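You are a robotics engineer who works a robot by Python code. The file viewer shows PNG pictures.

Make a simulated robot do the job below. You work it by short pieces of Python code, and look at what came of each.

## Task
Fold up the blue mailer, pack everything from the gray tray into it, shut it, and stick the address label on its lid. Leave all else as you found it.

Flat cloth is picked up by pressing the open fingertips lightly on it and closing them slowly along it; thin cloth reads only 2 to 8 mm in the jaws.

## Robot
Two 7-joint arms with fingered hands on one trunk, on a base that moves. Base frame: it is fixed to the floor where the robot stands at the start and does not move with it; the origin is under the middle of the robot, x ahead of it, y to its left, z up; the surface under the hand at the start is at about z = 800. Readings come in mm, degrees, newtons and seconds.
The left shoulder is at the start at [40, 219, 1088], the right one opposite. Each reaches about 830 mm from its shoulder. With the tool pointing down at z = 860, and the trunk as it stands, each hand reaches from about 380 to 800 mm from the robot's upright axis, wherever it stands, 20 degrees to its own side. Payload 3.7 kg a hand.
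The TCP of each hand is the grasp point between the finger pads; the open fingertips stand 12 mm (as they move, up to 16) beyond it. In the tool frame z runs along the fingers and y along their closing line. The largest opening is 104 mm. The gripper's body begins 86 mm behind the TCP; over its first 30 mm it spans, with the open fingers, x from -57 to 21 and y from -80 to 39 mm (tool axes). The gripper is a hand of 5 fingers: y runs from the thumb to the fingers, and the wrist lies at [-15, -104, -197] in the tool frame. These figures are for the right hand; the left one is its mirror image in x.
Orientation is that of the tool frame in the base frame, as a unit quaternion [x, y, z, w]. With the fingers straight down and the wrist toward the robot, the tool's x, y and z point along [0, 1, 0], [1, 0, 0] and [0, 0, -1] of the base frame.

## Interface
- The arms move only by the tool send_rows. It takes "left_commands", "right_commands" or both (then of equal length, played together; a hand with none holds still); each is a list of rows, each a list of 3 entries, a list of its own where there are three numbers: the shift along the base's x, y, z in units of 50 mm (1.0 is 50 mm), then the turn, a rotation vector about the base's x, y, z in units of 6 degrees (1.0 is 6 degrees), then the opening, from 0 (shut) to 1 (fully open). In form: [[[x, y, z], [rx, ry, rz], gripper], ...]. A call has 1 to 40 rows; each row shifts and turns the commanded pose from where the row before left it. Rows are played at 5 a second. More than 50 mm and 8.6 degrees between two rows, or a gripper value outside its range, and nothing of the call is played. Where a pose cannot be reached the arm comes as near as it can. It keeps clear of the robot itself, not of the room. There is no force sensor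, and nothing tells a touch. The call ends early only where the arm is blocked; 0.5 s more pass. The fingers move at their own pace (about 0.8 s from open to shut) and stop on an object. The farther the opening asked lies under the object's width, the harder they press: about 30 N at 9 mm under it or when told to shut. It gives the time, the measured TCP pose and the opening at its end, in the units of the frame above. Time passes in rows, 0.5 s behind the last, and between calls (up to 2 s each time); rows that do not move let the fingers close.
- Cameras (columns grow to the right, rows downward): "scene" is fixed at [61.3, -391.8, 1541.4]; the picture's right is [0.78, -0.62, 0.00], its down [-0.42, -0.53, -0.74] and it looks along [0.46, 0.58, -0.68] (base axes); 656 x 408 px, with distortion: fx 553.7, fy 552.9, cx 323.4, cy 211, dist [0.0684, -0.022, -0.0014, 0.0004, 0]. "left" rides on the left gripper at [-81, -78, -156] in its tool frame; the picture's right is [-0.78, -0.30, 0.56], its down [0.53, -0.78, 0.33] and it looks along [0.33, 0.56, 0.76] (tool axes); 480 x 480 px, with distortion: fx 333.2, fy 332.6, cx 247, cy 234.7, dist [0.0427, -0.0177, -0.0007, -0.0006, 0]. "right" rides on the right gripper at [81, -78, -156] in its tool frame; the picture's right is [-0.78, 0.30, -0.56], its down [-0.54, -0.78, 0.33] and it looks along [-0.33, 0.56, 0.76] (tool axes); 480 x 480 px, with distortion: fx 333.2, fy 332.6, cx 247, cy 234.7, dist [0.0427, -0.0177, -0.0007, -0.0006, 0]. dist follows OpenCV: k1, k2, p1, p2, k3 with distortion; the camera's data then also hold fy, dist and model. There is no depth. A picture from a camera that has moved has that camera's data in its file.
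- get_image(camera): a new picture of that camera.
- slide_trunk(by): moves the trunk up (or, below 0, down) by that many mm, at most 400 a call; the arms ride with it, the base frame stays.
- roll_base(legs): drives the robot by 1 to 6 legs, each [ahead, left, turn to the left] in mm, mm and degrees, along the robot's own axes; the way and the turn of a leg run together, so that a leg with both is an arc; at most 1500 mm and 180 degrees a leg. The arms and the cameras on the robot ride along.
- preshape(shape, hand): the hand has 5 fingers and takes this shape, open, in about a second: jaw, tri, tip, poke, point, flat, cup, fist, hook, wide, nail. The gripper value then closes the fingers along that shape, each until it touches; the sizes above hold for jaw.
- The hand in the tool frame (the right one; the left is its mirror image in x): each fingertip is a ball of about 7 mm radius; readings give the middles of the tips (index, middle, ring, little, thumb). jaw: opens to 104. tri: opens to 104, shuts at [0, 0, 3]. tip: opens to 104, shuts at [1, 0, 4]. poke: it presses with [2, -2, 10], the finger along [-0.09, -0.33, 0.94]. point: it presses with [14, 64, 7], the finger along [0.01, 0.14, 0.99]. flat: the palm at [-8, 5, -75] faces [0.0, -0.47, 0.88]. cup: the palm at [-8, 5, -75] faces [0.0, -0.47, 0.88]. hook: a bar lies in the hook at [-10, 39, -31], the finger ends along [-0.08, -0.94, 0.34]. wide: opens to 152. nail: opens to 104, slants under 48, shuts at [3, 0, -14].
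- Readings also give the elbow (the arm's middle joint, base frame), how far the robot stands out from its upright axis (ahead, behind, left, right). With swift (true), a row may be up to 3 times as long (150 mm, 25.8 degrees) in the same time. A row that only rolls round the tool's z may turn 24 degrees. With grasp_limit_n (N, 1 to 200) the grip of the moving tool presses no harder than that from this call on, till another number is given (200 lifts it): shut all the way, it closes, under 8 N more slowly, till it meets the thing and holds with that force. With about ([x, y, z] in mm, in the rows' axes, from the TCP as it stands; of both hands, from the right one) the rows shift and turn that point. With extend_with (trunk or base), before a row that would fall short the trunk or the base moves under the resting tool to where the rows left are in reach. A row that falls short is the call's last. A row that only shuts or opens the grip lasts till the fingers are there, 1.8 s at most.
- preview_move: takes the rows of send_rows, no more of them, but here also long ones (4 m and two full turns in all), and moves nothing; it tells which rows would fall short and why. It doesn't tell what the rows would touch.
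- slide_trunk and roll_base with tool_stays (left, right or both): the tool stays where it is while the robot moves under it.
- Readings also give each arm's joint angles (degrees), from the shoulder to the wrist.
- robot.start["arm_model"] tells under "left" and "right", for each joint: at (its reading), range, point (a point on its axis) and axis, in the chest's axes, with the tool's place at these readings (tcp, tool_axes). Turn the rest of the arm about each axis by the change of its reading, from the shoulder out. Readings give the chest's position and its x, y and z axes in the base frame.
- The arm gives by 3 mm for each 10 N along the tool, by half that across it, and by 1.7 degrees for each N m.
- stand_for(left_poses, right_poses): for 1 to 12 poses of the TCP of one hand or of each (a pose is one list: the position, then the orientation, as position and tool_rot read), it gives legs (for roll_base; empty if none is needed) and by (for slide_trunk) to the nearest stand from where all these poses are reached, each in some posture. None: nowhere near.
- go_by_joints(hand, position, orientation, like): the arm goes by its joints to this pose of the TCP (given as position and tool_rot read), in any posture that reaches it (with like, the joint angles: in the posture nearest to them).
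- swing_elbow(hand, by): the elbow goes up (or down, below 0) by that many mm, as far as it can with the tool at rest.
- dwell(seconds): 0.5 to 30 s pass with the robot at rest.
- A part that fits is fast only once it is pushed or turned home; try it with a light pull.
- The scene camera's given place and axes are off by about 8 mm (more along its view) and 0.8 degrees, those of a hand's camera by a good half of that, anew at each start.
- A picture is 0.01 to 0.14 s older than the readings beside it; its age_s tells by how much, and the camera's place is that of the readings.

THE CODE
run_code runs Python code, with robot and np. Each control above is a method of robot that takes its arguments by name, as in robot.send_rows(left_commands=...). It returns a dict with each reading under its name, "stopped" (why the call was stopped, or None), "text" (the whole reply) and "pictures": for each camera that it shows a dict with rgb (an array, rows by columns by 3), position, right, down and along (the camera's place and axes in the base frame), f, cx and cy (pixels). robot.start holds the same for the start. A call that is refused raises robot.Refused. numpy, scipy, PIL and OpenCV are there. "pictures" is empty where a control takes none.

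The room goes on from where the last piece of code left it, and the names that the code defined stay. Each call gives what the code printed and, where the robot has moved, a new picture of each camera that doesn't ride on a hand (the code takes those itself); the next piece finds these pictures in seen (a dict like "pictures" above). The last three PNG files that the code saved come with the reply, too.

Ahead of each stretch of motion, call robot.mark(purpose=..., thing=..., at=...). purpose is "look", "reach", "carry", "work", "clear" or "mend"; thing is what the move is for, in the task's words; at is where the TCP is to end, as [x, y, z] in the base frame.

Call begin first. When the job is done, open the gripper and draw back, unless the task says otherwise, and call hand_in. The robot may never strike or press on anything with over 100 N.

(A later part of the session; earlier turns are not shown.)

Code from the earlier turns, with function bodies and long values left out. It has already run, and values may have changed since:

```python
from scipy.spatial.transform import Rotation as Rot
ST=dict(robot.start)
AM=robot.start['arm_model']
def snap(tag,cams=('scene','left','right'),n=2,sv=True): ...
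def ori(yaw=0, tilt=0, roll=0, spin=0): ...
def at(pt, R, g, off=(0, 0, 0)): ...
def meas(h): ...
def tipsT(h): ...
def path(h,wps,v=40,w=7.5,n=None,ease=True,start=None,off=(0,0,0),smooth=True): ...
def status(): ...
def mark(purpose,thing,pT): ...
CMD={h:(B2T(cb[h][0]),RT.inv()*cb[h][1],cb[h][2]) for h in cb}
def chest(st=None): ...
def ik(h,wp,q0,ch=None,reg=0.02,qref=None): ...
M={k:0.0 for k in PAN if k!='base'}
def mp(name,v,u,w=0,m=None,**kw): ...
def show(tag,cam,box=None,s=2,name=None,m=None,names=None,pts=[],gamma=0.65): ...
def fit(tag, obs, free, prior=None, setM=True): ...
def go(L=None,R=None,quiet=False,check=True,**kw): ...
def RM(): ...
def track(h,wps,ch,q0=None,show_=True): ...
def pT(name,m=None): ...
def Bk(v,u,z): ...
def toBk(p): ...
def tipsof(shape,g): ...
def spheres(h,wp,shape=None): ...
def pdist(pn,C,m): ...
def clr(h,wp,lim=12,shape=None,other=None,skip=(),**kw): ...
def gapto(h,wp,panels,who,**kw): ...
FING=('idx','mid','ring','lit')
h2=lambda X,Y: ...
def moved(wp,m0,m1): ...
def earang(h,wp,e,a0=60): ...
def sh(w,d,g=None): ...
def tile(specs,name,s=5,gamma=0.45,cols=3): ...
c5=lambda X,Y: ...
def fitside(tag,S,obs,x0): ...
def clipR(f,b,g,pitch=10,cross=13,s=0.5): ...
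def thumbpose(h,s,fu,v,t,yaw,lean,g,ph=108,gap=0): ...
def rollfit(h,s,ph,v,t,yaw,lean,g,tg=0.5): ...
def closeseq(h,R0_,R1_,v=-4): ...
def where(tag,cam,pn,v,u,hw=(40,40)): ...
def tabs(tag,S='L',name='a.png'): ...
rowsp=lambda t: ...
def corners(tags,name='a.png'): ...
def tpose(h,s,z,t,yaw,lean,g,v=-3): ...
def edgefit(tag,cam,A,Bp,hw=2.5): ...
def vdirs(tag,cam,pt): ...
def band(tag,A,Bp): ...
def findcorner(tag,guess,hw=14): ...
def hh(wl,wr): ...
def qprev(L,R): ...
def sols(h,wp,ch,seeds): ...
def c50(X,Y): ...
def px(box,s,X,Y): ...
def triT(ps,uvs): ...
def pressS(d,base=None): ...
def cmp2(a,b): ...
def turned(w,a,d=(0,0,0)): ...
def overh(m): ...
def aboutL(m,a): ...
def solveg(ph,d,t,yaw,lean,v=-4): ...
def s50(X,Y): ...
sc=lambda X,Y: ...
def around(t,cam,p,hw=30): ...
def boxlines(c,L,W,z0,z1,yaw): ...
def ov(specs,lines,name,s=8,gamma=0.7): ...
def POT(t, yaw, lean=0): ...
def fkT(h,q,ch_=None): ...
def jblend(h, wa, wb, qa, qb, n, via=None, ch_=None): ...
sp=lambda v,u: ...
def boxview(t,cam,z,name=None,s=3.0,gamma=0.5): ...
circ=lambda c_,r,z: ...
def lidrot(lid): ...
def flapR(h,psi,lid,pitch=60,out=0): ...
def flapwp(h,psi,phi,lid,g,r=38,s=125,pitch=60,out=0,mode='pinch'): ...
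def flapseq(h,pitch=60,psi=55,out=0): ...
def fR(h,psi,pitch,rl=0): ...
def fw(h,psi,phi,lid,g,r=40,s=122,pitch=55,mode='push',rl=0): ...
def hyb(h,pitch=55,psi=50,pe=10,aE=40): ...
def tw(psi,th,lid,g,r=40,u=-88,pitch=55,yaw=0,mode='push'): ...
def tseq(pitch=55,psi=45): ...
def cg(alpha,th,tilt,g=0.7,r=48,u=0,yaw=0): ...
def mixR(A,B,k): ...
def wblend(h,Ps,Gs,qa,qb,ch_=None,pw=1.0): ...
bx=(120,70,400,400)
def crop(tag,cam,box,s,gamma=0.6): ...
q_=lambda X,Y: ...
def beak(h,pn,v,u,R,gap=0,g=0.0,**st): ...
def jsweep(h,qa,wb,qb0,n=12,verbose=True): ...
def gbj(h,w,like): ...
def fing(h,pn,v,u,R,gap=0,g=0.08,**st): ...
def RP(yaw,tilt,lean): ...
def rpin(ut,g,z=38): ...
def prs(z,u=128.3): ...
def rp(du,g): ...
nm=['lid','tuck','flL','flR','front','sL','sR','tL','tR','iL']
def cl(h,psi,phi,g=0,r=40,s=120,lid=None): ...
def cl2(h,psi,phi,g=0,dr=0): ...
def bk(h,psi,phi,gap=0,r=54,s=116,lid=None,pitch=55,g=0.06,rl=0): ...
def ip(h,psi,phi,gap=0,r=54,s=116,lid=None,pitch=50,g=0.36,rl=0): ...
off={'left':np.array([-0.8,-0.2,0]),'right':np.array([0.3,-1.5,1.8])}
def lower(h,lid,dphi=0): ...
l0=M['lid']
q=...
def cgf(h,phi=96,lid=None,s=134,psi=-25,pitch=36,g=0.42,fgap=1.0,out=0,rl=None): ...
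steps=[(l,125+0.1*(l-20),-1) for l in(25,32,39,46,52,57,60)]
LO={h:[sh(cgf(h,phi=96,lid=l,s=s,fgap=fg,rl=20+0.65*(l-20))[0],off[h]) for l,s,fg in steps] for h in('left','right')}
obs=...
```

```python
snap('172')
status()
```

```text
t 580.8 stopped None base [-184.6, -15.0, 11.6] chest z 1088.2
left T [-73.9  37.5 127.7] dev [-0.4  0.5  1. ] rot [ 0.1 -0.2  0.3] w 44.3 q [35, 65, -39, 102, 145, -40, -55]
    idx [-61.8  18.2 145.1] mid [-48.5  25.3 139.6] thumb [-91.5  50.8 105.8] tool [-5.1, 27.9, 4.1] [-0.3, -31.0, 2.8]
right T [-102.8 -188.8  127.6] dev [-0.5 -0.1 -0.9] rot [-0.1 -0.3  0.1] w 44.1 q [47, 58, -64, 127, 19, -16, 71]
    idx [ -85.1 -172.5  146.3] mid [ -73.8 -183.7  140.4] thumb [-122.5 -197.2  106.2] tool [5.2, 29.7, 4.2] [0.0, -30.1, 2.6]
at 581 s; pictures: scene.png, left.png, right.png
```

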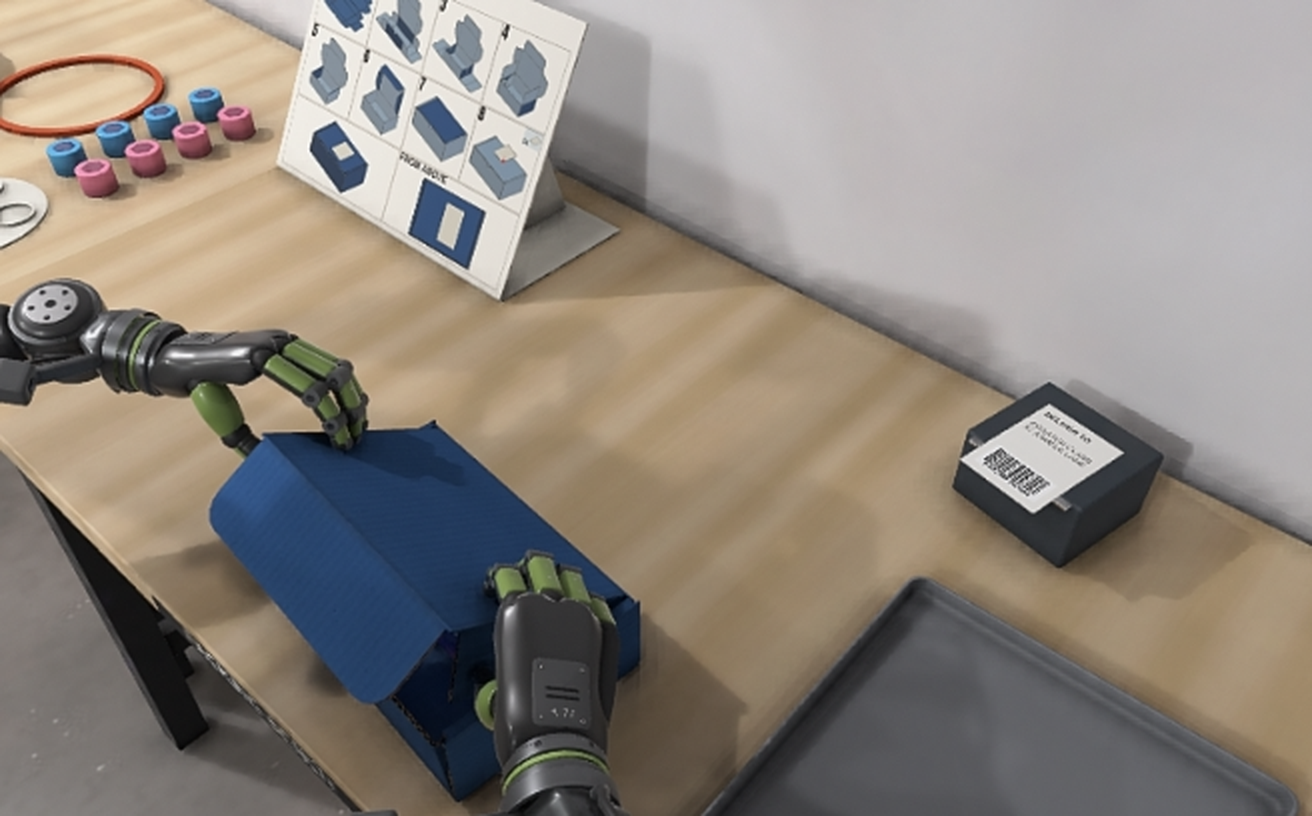

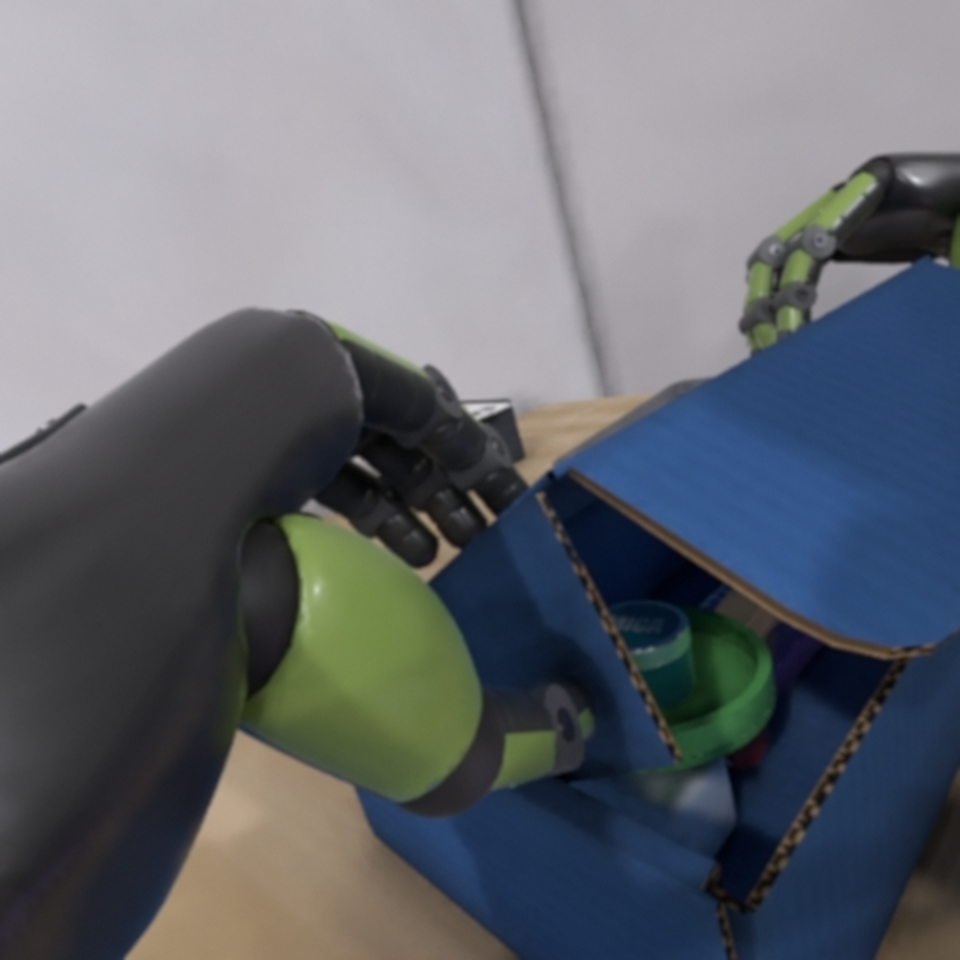

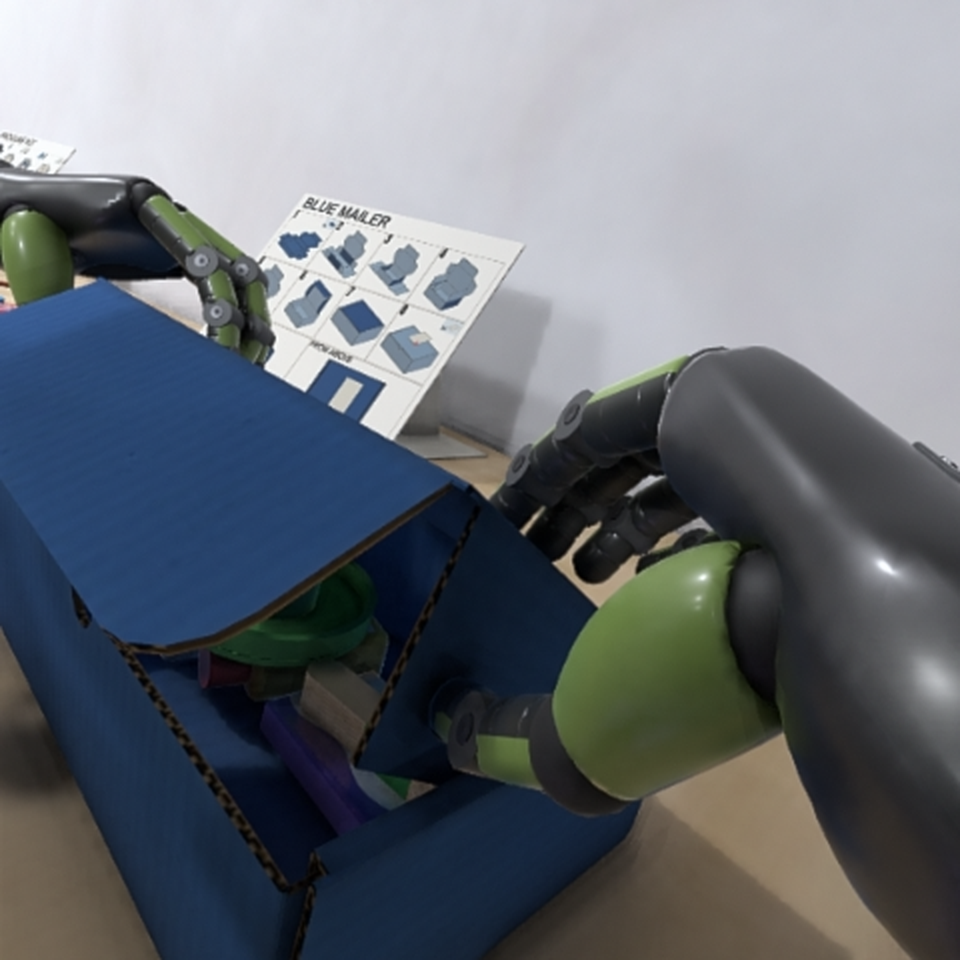

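```python
nm2=['lid','tuck','flL','flR','front','sL','sR']
show('172','scene',(80,180,360,408),4,'a.png',names=nm2)
show('172','left',None,2,'b.png',names=nm2)
show('172','right',None,2,'c.png',names=nm2)
import linecache
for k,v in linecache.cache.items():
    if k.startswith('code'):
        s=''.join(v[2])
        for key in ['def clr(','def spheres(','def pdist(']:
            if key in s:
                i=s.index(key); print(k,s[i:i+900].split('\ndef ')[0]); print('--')
```

```text
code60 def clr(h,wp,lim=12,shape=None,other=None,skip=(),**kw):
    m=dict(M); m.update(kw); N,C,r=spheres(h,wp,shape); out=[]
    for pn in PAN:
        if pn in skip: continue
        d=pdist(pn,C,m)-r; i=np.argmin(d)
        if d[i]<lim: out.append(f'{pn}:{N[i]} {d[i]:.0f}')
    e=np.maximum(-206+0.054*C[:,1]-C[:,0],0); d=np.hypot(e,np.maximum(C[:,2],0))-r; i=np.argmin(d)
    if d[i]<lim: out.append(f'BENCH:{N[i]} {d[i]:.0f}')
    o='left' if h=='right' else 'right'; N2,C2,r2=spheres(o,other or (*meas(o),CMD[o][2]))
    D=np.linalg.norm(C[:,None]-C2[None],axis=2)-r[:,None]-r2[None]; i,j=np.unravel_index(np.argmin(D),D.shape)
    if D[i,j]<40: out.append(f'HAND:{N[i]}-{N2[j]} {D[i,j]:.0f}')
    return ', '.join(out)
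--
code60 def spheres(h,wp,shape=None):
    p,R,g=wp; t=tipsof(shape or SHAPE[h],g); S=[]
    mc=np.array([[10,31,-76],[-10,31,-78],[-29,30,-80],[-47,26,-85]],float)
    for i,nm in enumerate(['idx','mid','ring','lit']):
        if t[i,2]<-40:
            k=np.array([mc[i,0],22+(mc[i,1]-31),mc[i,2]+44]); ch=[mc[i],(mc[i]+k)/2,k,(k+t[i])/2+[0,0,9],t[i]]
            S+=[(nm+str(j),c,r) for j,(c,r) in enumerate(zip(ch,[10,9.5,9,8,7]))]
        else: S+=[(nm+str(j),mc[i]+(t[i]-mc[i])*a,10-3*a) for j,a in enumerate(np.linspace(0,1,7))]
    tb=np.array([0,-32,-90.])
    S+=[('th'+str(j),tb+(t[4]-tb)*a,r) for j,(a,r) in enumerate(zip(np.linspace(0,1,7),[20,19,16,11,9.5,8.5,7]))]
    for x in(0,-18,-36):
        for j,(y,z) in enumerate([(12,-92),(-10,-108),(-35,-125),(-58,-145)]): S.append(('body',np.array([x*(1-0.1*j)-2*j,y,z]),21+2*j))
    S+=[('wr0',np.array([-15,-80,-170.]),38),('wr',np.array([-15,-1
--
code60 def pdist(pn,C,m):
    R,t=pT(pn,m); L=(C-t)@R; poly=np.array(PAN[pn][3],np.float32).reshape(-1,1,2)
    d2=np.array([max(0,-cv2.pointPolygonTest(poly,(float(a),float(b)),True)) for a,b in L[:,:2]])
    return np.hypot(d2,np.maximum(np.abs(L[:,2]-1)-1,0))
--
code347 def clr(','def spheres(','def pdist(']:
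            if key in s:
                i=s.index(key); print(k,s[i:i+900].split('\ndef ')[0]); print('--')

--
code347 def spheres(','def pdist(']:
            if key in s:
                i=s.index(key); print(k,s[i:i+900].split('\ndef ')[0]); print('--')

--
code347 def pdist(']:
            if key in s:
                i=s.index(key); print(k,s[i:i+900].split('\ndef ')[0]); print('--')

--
at 581 s; pictures: a.png, b.png, c.png
```

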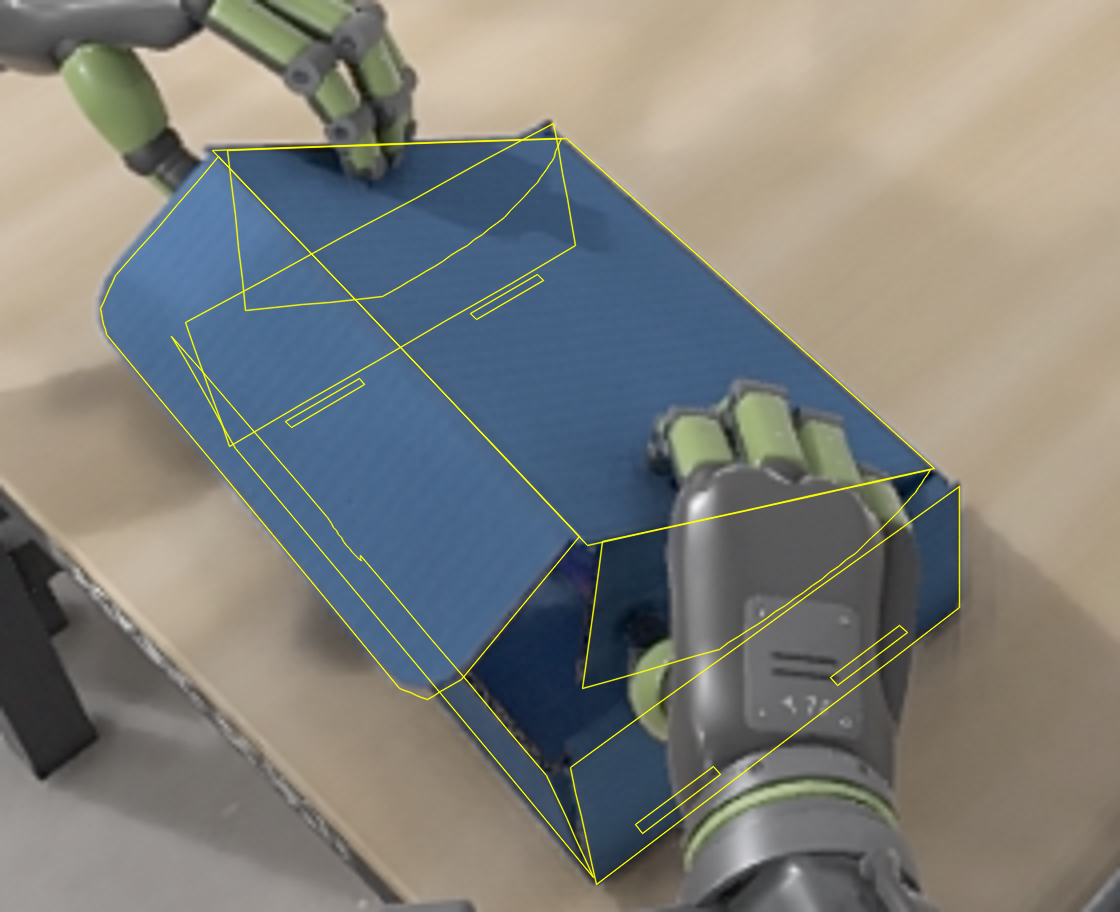

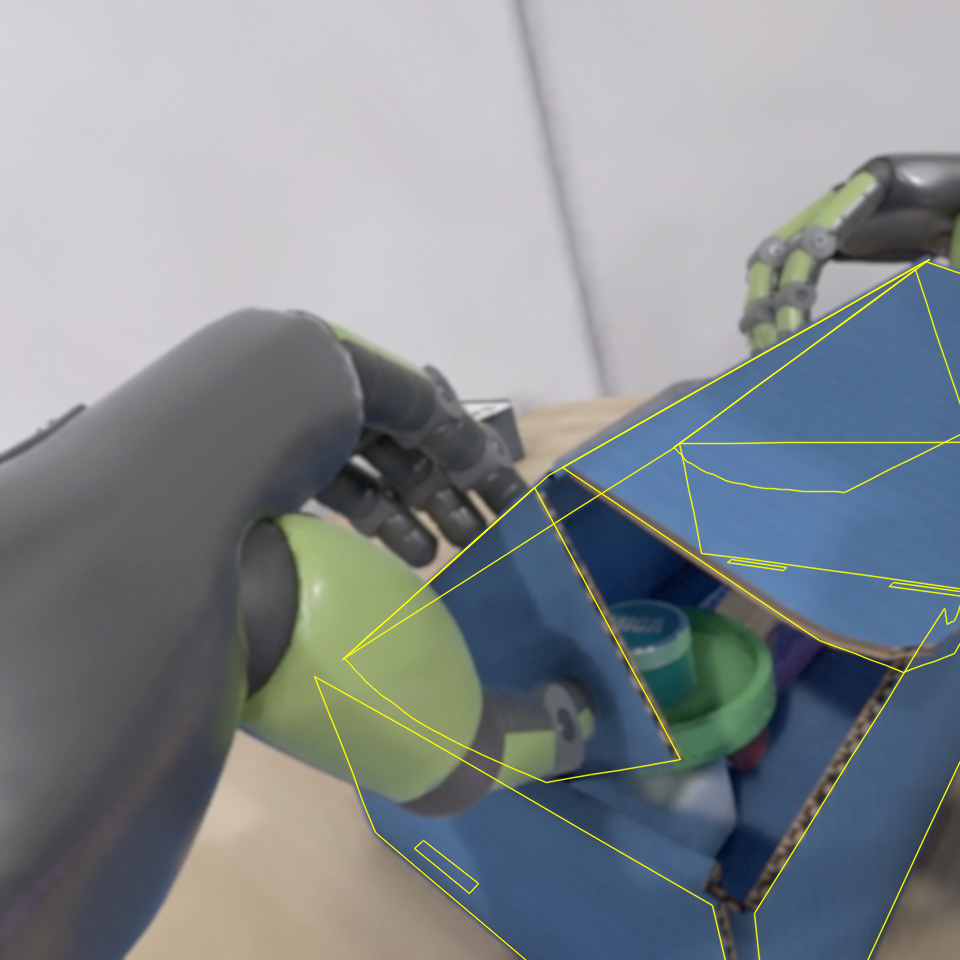

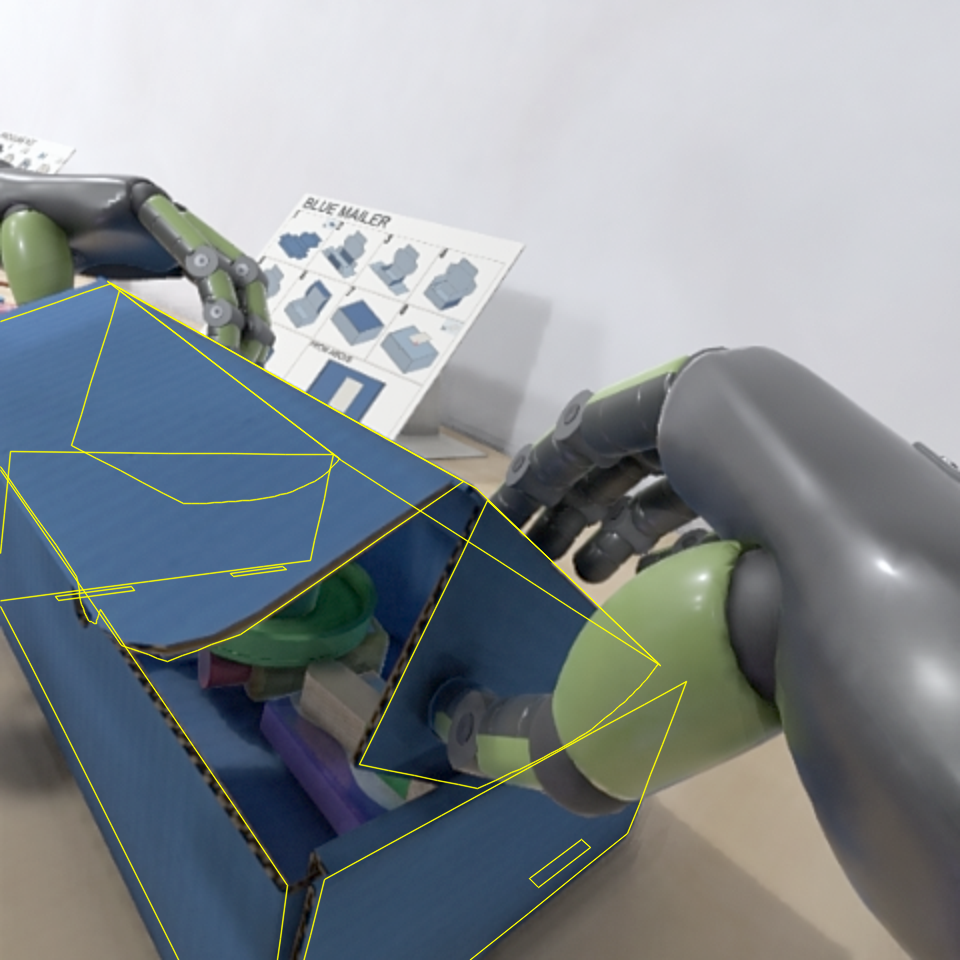

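```python
M['tuck']=60.5
def tg(R,alpha,th,g,r=50,u=0,gap=0):
    lid=180-M['back']-alpha; st={'tuck':th,'lid':lid}; tip=tipsof('jaw',g)[4]
    p=mp('tuck',331+r,u,0,**st); n=mp('tuck',331+r,u,-1,**st)-p; o=25
    for k in range(16): o-=0.9*(gapto('right',at(p+n*o,R,g,tip),['tuck'],('th',),**st)-gap)
    return at(p+n*o,R,g,tip),st
def gfit(R,alpha,th,r=50,u=0):
    best=None
    for g in np.arange(0.3,1.01,0.05):
        w,st=tg(R,alpha,th,g,r,u); d=gapto('right',w,['lid'],FING,**st)
        tp=[toBk(w[0]+w[1].apply(t)) for t in tipsof('jaw',g)]
        zl=78+(85.5-tp[0][0])*np.tan(np.radians(alpha))
        if d>0 and tp[0][2]>zl: return g,w,st
    return None
ch=chest(); q0=np.array(ST['right_joint angles']); R_now=CMD['right'][1]
print('now x,y,z axes in box',np.round((RM().inv()*R_now).as_matrix().T,2))
lim=np.array(AM['right']['range']); print(lim.tolist())
for nmR,R in [('now',R_now)]+[(f'ori{y},{t},{ro}',RM()*ori(y,t,ro)) for y in (0,25,50) for t in (10,25,40) for ro in (0,25)]:
    o=gfit(R,27,102,50,-20)
    if o is None: print(nmR,None); continue
    g,w,st=o; w0,st0=tg(R,30.5,60,g,50,-20,8)
    ws=path('right',[sh(CMD['right'],RM().apply([0,-20,30])),w0,w],n=10)
    q,out=track('right',ws,ch,show_=False)
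    N,C,r=spheres('right',w); k=[i for i,n in enumerate(N) if n.startswith('th')]; dd=pdist('tuck',C[k],{**M,**st})-r[k]
    print(nmR,'g',round(g,2),'q',np.round(q).astype(int).tolist(),'err',round(max(o[0] for o in out),1),'marg',round(min(o[1] for o in out)),'thumb gaps',np.round(dd).tolist(),'|',clr('right',w,6,**st))
```

```text
now x,y,z axes in box [[-0.76  0.53  0.38]
 [ 0.63  0.43  0.65]
 [ 0.18  0.73 -0.65]]
[[-66.0, 170.0], [-23.0, 147.0], [-147.0, 147.0], [2.0, 144.0], [-164.0, 164.0], [-115.0, 115.0], [-172.0, 172.0]]
now g 0.55 q [25, 20, -40, 128, 27, -46, 34] err 0.0 marg 9 thumb gaps [17.0, 12.0, 10.0, 12.0, 8.0, 4.0, -0.0] | lid:mid6 3, tuck:th6 -0
ori0,10,0 g 0.85 q [76, 5, -76, 109, 31, -115, 90] err 0.0 marg 0 thumb gaps [30.0, 16.0, 7.0, 9.0, 7.0, 4.0, 0.0] | lid:mid6 2, tuck:th6 0
ori0,10,25 g 0.95 q [46, 7, -51, 122, 9, -102, 74] err 0.0 marg 3 thumb gaps [21.0, 8.0, 0.0, 5.0, 4.0, 2.0, 0.0] | lid:th2 1, tuck:th6 0
ori0,25,0 g 0.6 q [39, -11, -59, 116, -32, -115, 47] err 0.0 marg 0 thumb gaps [45.0, 33.0, 26.0, 25.0, 18.0, 9.0, 0.0] | lid:mid6 1, tuck:th6 0
ori0,25,25 g 0.65 q [37, 7, -56, 129, -12, -97, 69] err 0.0 marg 3 thumb gaps [36.0, 26.0, 21.0, 21.0, 15.0, 8.0, -0.0] | lid:ring6 1, tuck:th6 -0
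ori0,40,0 g 0.5 q [43, -4, -73, 119, -40, -114, 58] err 0.0 marg 0 thumb gaps [60.0, 49.0, 40.0, 35.0, 24.0, 12.0, 0.0] | lid:mid6 3, tuck:th6 0
ori0,40,25 g 0.5 q [29, 8, -63, 132, -33, -85, 66] err 0.0 marg 1 thumb gaps [53.0, 43.0, 35.0, 31.0, 21.0, 10.0, 0.0] | lid:ring6 0, tuck:th6 0
ori25,10,0 g 0.9 q [62, 6, -62, 113, 24, -102, 58] err 0.0 marg 4 thumb gaps [30.0, 16.0, 6.0, 8.0, 6.0, 3.0, -0.0] | lid:idx6 0, tuck:th6 -0
ori25,10,25 g 1.0 q [52, 15, -51, 118, 34, -82, 61] err 0.0 marg 12 thumb gaps [24.0, 9.0, 0.0, 5.0, 8.0, 9.0, 9.0] | lid:th2 1, tuck:th2 0
ori25,25,0 g 0.65 q [52, 7, -64, 125, 2, -100, 56] err 0.0 marg 5 thumb gaps [42.0, 30.0, 23.0, 22.0, 16.0, 8.0, 0.0] | lid:idx6 2, tuck:th6 0
ori25,25,25 g 0.65 q [38, 16, -48, 128, 17, -75, 54] err 0.0 marg 8 thumb gaps [23.0, 13.0, 9.0, 12.0, 9.0, 4.0, -0.0] | lid:mid6 1, tuck:th6 -0
ori25,40,0 g 0.55 q [41, 9, -67, 130, -21, -90, 53] err 0.0 marg 2 thumb gaps [54.0, 44.0, 35.0, 31.0, 21.0, 10.0, 0.0] | lid:idx6 4, tuck:th6 0
ori25,40,25 g 0.5 q [22, 14, -44, 133, 3, -59, 43] err 0.0 marg 5 thumb gaps [33.0, 26.0, 21.0, 20.0, 14.0, 7.0, -0.0] | lid:mid6 0, tuck:th6 -0
ori50,10,0 None
ori50,10,25 None
ori50,25,0 g 0.8 q [53, 16, -58, 124, 25, -76, 40] err 0.0 marg 10 thumb gaps [36.0, 23.0, 15.0, 16.0, 11.0, 5.0, -0.0] | lid:idx6 2, tuck:th6 -0, HAND:idx6-idx6 33
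ori50,25,25 g 0.8 q [49, 24, -51, 117, 53, -54, 33] err 0.0 marg 15 thumb gaps [20.0, 7.0, 0.0, 5.0, 6.0, 6.0, 6.0] | lid:th2 1, tuck:th2 0, HAND:idx6-idx6 38
ori50,40,0 g 0.6 q [36, 19, -53, 131, 9, -63, 35] err 0.0 marg 6 thumb gaps [41.0, 31.0, 25.0, 23.0, 15.0, 7.0, 0.0] | lid:idx6 0, tuck:th6 0
ori50,40,25 g 0.6 q [37, 28, -47, 122, 48, -39, 24] err 0.0 marg 13 thumb gaps [11.0, 3.0, 2.0, 6.0, 4.0, 2.0, 0.0] | lid:idx6 2, tuck:th6 0
at 581 s; pictures: none, as the robot has not moved
```

```python
R1=R_now; a0=180-M['back']-M['lid']; print('alpha',a0)
for g in (0.5,0.53,0.56,0.6):
    w,st=tg(R1,a0,103,g,47,0); print(g,'finger gap',round(gapto('right',w,['lid'],FING,**st),1),[np.round(toBk(w[0]+w[1].apply(t))).tolist() for t in tipsof('jaw',g)])
print('now',[np.round(toBk(t)).tolist() for t in tipsT('right')])
print('left',[np.round(toBk(t)).tolist() for t in tipsT('left')])
G=0.53; tipR=tipsof('jaw',G)[4]
th_now=toBk(CMD['right'][0]+R1.apply(tipsof('jaw',0.42)[4]))
wa=at(Bk(*(th_now+[-3,-12,14])),R1,0.42,tipsof('jaw',0.42)[4])
wb=at(Bk(-72,-137,152),R1,G,tipR); wc=at(Bk(-100,-95,170),R1,G,tipR); wd=at(Bk(-108,-25,163),R1,G,tipR)
we,_=tg(R1,a0,60,G,47,0,5)
P1=path('right',[wa,wb,wc,wd,we],v=30)
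P2=path('right',[tg(R1,a0,t,G,47,0)[0] for t in (62,72,82,92,103)],v=6,start=we)
for w in P1: print(np.round(toBk(w[0]+w[1].apply(tipsof('jaw',w[2])[4]))),round(w[2],2),clr('right',w,10))
print(len(P1),len(P2),qprev(None,P1+P2))
track('right',(P1+P2)[::2],ch);
print(hh(CMD['left'],P2[-1]))
```

```text
alpha 30.543916176057756
0.5 finger gap 2.6 [[-44.0, 32.0, 167.0], [-31.0, 24.0, 160.0], [-18.0, 13.0, 157.0], [-10.0, -7.0, 161.0], [-81.0, 0.0, 122.0]]
0.53 finger gap 5.3 [[-42.0, 34.0, 169.0], [-29.0, 25.0, 162.0], [-16.0, 14.0, 159.0], [-8.0, -6.0, 163.0], [-81.0, 0.0, 122.0]]
0.56 finger gap 8.1 [[-40.0, 35.0, 171.0], [-27.0, 26.0, 164.0], [-14.0, 15.0, 161.0], [-6.0, -5.0, 165.0], [-81.0, 0.0, 122.0]]
0.6 finger gap 11.7 [[-37.0, 37.0, 174.0], [-24.0, 28.0, 167.0], [-12.0, 17.0, 164.0], [-4.0, -3.0, 168.0], [-81.0, 0.0, 122.0]]
now [[-10.0, -96.0, 146.0], [3.0, -105.0, 140.0], [14.0, -117.0, 135.0], [24.0, -132.0, 140.0], [-44.0, -125.0, 106.0]]
left [[-13.0, 96.0, 145.0], [-1.0, 105.0, 140.0], [12.0, 115.0, 137.0], [21.0, 133.0, 139.0], [-47.0, 124.0, 106.0]]
[ -45. -135.  117.] 0.42 lid:idx6 9, flR:th6 8
[ -56. -138.  136.] 0.47 
[ -74. -136.  154.] 0.53 
[ -92. -116.  166.] 0.53 tuck:th6 10
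[-101.  -89.  170.] 0.53 
[-104.  -62.  168.] 0.53 
[-107.  -34.  164.] 0.53 
[-108.  -11.  158.] 0.53 
[-107.   -0.  152.] 0.53 tuck:th6 5
9 9 ok
r [ 41  58 -54 128  35 -18  54] err 0.0 margin 16 elbow [-384. -623.  159.] wrist [-221. -381.  193.]
r [ 37  56 -43 135  42 -29  50] err 0.0 margin 9 elbow [-387. -620.  149.] wrist [-247. -376.  234.]
r [ 36  41 -39 139  35 -46  51] err 0.0 margin 5 elbow [-354. -561.   97.] wrist [-267. -326.  250.]
r [ 35  25 -43 136  26 -55  47] err 0.0 margin 8 elbow [-331. -487.   58.] wrist [-266. -270.  245.]
r [ 33  17 -45 132  21 -56  44] err 0.0 margin 12 elbow [-333. -445.   39.] wrist [-261. -237.  232.]
r [ 31  17 -43 131  22 -55  41] err 0.0 margin 13 elbow [-341. -441.   32.] wrist [-257. -237.  226.]
r [ 29  16 -43 130  22 -53  39] err 0.0 margin 14 elbow [-349. -440.   27.] wrist [-252. -238.  217.]
r [ 28  16 -42 128  23 -51  37] err 0.0 margin 16 elbow [-353. -440.   24.] wrist [-245. -239.  209.]
r [ 28  16 -41 126  24 -50  35] err 0.0 margin 18 elbow [-355. -441.   24.] wrist [-237. -240.  203.]
(58, 'idx6', 'idx6')
at 581 s; pictures: scene
```

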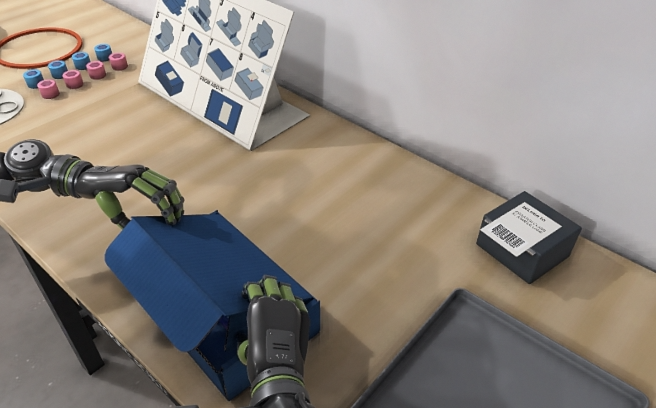

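```python
G=0.52; tipR=tipsof('jaw',G)[4]
wb=at(Bk(-68,-137,154),R1,G,tipR); wc=at(Bk(-96,-95,172),R1,G,tipR); wd=at(Bk(-106,-25,164),R1,G,tipR)
we,_=tg(R1,a0,60,G,47,0,5)
P1=path('right',[wa,wb,wc,wd,we],v=30)
P2=path('right',[tg(R1,a0,t,G,47,0)[0] for t in (62,72,82,92,100)],v=6,start=we)
mark('reach','front tuck flap of the mailer',we[0])
if go(None,P1,quiet=True):
    snap('173',sv=False,n=1)
    mark('work','front tuck flap of the mailer',P2[-1][0])
    go(None,P2)
    M['tuck']=100
    snap('174',sv=False)
    show('174','scene',(80,180,360,408),4,'a.png',names=nm2)
    show('174','left',None,2,'b.png',names=nm2)
    show('174','right',None,2,'c.png',names=nm2)
```

```text
t 585.9 stopped None base [-184.6, -15.0, 11.6] chest z 1087.1
left T [-73.2  38.9 127.7] dev [0.3 1.8 1. ] rot [0.1 0.  0.2] w 42.5 q [35, 65, -40, 102, 145, -40, -54]
    idx [-61.9  18.8 146.1] mid [-47.8  26.7 139.5] thumb [-90.4  51.  106.9] tool [-6.5, 28.5, 4.0] [-0.8, -29.4, 3.0]
right T [-120.8  -56.4  144.7] dev [ 0.9  1.1 -2.7] rot [-0.1  0.   0.1] w 55.4 q [52, 33, -68, 127, 8, -41, 76]
    idx [-100.5  -37.7  166.7] mid [-88.8 -48.6 160.2] thumb [-145.4  -66.5  118.4] tool [6.4, 34.4, 4.3] [0.3, -37.3, 3.3]
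at 586 s; pictures: scene, a.png, b.png, c.png
```

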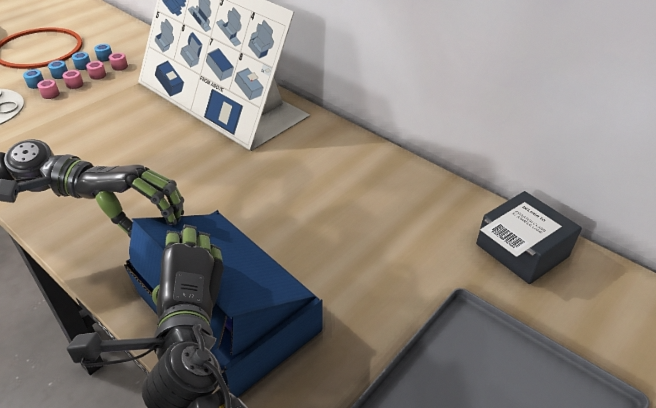

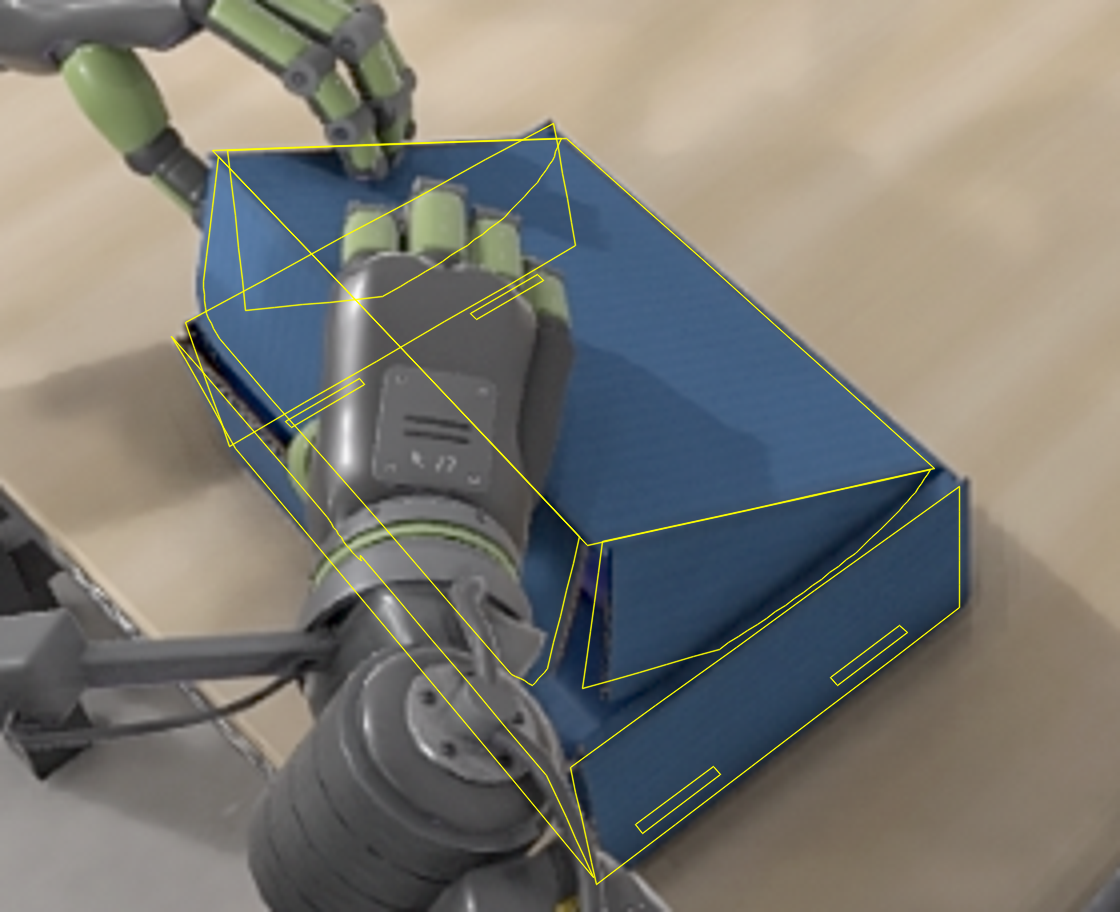

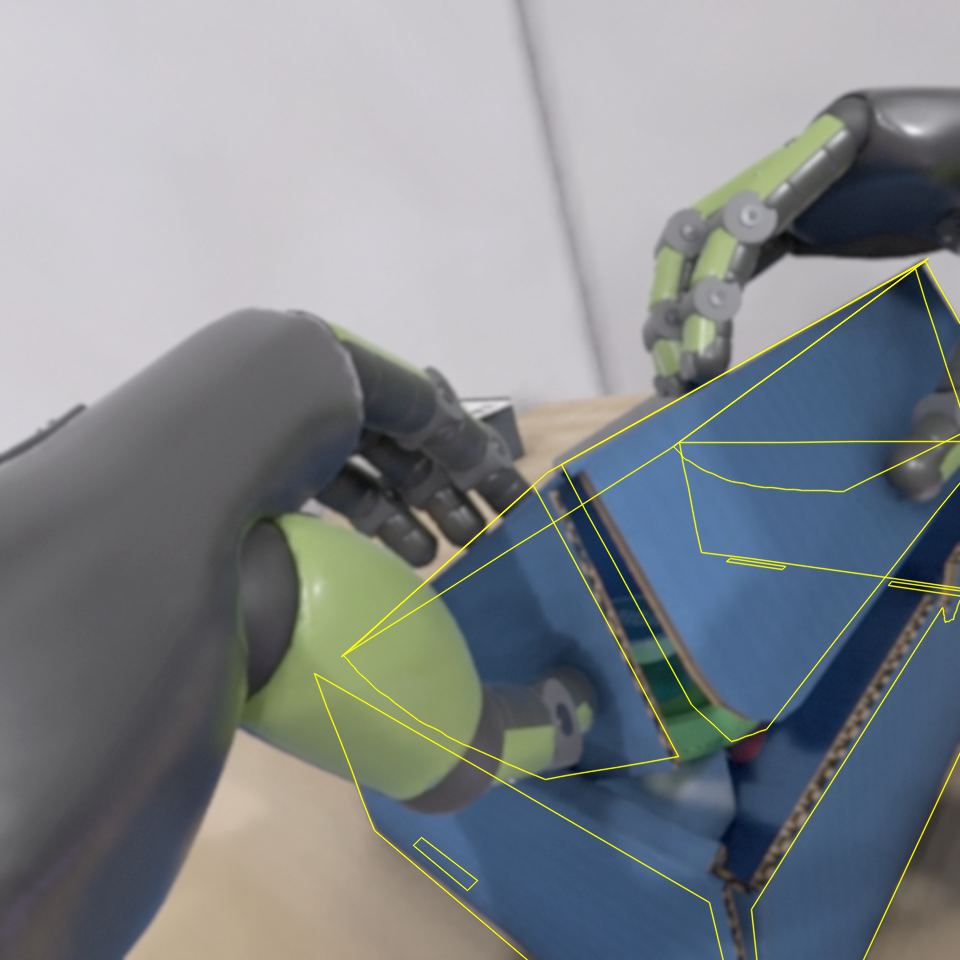

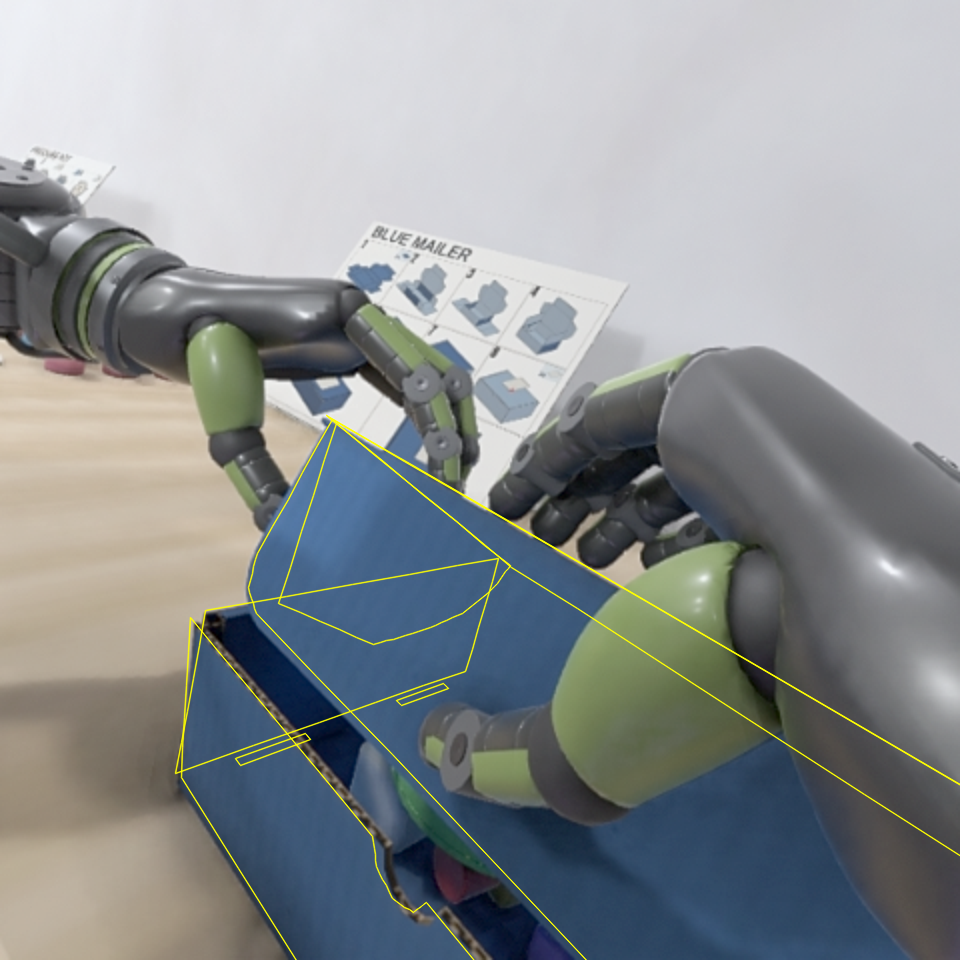

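```python
sb=(80,180,360,408)
obs=[('left','tuck',331,116,h2(582,474)),('left','tuck',388,116,h2(720,706)),('left','front',-163.5,129.5,h2(750,886)),('left','flL',301.5,190,h2(680,757)),('left','flL',325,120.5,h2(553,492)),
('right','front',-163.5,129.5,h2(203,625)),('right','front',-163.5,11.5,h2(388,845)),('right','front',-163.5,-11.5,h2(438,913)),('right','tuck',331,116,h2(333,420)),('right','tuck',400,111,h2(250,592)),
('scene','lid',331,-120.5,px(sb,4,596,545)),('scene','sR',86.5,-210,px(sb,4,968,480)),('scene','sR',86.5,-132.5,px(sb,4,968,603)),('scene','sL',86.5,210,px(sb,4,553,120)),('scene','flR',301.5,-190,px(sb,4,607,698))]
fit('174',obs,['dv','du','yaw','lid','tuck','front','flL','flR'])
for th in (M['tuck'],102,104,106):
    for al in np.arange(30,15,-0.1):
        p=toBk(mp('tuck',404.5,0,0,tuck=th,lid=180-M['back']-al))
        if p[2]<79: print(round(th,1),round(al,1),np.round(p,1),np.round(toBk(mp('front',-163.5,0,0)),1)); break
a1=180-M['back']-M['lid']
print('alpha',a1,'thumb gap',gapto('right',(*meas('right'),G),['tuck'],('th',)),'finger gap',gapto('right',(*meas('right'),G),['lid'],FING),'left',gapto('left',(*meas('left'),0.42),['lid'],FING), off)
```

```text
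{'dv': -60.8, 'du': -82.5, 'yaw': -7.4, 'lid': 60.0, 'tuck': 95.9, 'front': 84.2, 'flL': 95.6, 'flR': 89.8} res [3.3 2.3 2.3 2.6 2.2 2.8 1.2 4.  4.9 4.8 3.  1.3 0.9 2.  1.8]
95.9 24.5 [-91.1   0.   78.8] [-93.4   0.   78.6]
102 25.2 [-83.6   0.   78.8] [-93.4   0.   78.6]
104 25.4 [-81.1   0.   78.8] [-93.4   0.   78.6]
106 25.6 [-78.6   0.   78.9] [-93.4   0.   78.6]
alpha 29.465275385154847 thumb gap -2.9905892277895 finger gap 4.5463181533261885 left 2.2766531505481957 {'left': array([-0.8, -0.2,  0. ]), 'right': array([ 0.3, -1.5,  1.8])}
at 586 s; pictures: none, as the robot has not moved
```

```python
RL0=CMD['left'][1]; iL=tipsof('jaw',0.42)[0]*[-1,1,1]
pidx=meas('left')[0]+meas('left')[1].apply(iL); Rl,tl=pT('lid'); print('left idx on lid',np.round(Rl.T@(pidx-tl),1))
def lf(alpha,k,s=128,u=99,gap=0,g=0.42,ru=0):
    lid=180-M['back']-alpha; R=RM()*Rot.from_euler('y',-ru,degrees=True)*Rot.from_euler('x',k,degrees=True)*RM().inv()*RL0
    tip=tipsof('jaw',g)[0]*[-1,1,1]; p=mp('lid',163.5+s,u,0,lid=lid); n=mp('lid',163.5+s,u,-1,lid=lid)-p; o=15
    for _ in range(14): o-=0.9*(gapto('left',at(p+n*o,R,g,tip),['lid'],FING,lid=lid)-gap)
    return at(p+n*o,R,g,tip),{'lid':lid}
print('cmd gap left',gapto('left',CMD['left'],['lid'],FING),'cmd thumb gap right',gapto('right',CMD['right'],['tuck'],('th',)))
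Rl,tl=pT('tuck'); print('thumb on tuck meas',np.round(Rl.T@(tipsT('right')[4]-tl),1),'cmd',np.round(Rl.T@(CMD['right'][0]+R1.apply(tipR)-tl),1))
for al,k,u in [(29.5,0,100),(26,12,101),(21,30,103),(10,38,104),(0,38,104),(-2,38,104)]:
    w,st=lf(al,k,128,u,1.0); print(al,k,[np.round(toBk(w[0]+w[1].apply(t*[-1,1,1]))).astype(int).tolist() for t in tipsof('jaw',0.42)],clr('left',w,8,tuck=100,**st))
    q,out=track('left',[w],ch,show_=False); print('   ',np.round(q),out)
```

```text
left idx on lid [282.4 100.7  -9.3]
cmd gap left 1.3381278310944644 cmd thumb gap right -1.2471062387019671
thumb on tuck meas [380.4   4.9  -4.6] cmd [375.9   4.   -5.8]
29.5 0 [[-22, 100, 150], [-9, 109, 143], [3, 120, 140], [12, 139, 144], [-55, 129, 110]] lid:idx6 1, flL:th6 4
    [ 24.  59. -23. 102. 132. -46. -45.] [(np.float64(0.010553144664766765), np.float64(31.885522440887854))]
26 12 [[-26, 101, 143], [-13, 111, 138], [-1, 123, 138], [7, 140, 146], [-59, 137, 110]] lid:idx6 1, flL:mid6 6
    [ 35.  67. -35. 107. 125. -43. -40.] [(np.float64(0.008306765542662494), np.float64(37.246451387957876))]
21 30 [[-32, 103, 133], [-19, 114, 132], [-6, 125, 135], [2, 140, 148], [-64, 148, 113]] lid:idx6 1, flL:mid6 6
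    [ 50.  69. -45. 113. 104. -48. -24.] [(np.float64(0.004861945281668965), np.float64(31.029237093009343))]
10 38 [[-40, 104, 110], [-27, 115, 110], [-14, 126, 115], [-6, 138, 129], [-72, 151, 96]] lid:idx6 1, flL:mid6 5
    [ 51.  69. -47. 117.  94. -51. -18.] [(np.float64(0.00768868779509748), np.float64(27.248376002911584))]
0 38 [[-43, 104, 88], [-30, 115, 88], [-18, 126, 93], [-9, 138, 107], [-76, 151, 74]] lid:idx6 1, flL:mid6 3, eFL:mid6 7, tL:ring6 5, iL:ring6 6
    [ 48.  69. -48. 117.  92. -48. -20.] [(np.float64(0.008241153571370051), np.float64(26.94059877680401))]
-2 38 [[-44, 104, 84], [-31, 115, 84], [-18, 126, 88], [-10, 138, 103], [-76, 151, 70]] lid:mid6 1, flL:mid6 3, eFL:mid6 4, sL:ring6 5, tL:ring6 1, iL:ring6 2
    [ 47.  69. -48. 117.  92. -47. -20.] [(np.float64(0.008327291756660745), np.float64(26.999555774334695))]
at 586 s; pictures: none, as the robot has not moved
```

```python
R1b=CMD['right'][1]
def rt(al,th,r=45): 
    R=RM()*Rot.from_euler('y',-(29.5-al)*0.6,degrees=True)*RM().inv()*R1b
    return tg(R,al,th,G,r,4,-1.2)[0]
Ls=[lf(29.3,3,120,101,1.3)[0],lf(28.3,8,120,101,1.2)[0],lf(26.3,14,120,102,1.0)[0]]
Rs=[rt(29.3,100),rt(28.3,103),rt(26.3,103)]
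L=path('left',Ls,n=6,ease=False); Rr=path('right',Rs,n=6,ease=False)
for w in Rr: print(np.round(toBk(w[0]+w[1].apply(tipR)),1))
print(qprev(L,Rr))
mark('work','lid and front flap of the mailer',Rr[-1][0])
go(L,Rr)
M['tuck']=103; M['lid']=180-M['back']-26.3
snap('175',sv=False)
show('175','scene',(80,180,360,408),4,'a.png',names=nm2)
show('175','left',None,2,'b.png',names=nm2)
show('175','right',None,2,'c.png',names=nm2)
```

```text
[-83.2   4.  121.5]
[-82.    4.  119.6]
[-81.2   4.  117.2]
[-81.1   4.  115. ]
[-81.5   4.  112.9]
[-82.4   4.  111. ]
ok
t 587.6 stopped None base [-184.6, -15.0, 11.6] chest z 1086.8
left T [-76.6  44.3 128.6] dev [ 0.9 -0.5  2.2] rot [-0.3 -0.1  0.2] w 43.9 q [46, 69, -47, 106, 129, -40, -42]
    idx [-65.9  20.4 142.2] mid [-51.5  29.6 138. ] thumb [-93.2  61.  110.7] tool [-6.5, 28.5, 4.0] [-0.8, -29.4, 3.0]
right T [-120.4  -56.9  133.6] dev [-0.8  0.9 -2.6] rot [-0.3  0.   0. ] w 53.5 q [51, 33, -70, 126, 4, -39, 76]
    idx [-100.9  -38.   156.1] mid [-89.  -49.  150.1] thumb [-142.   -66.4  108.2] tool [6.4, 34.4, 4.3] [-0.2, -34.5, 3.4]
at 588 s; pictures: scene, a.png, b.png, c.png
```

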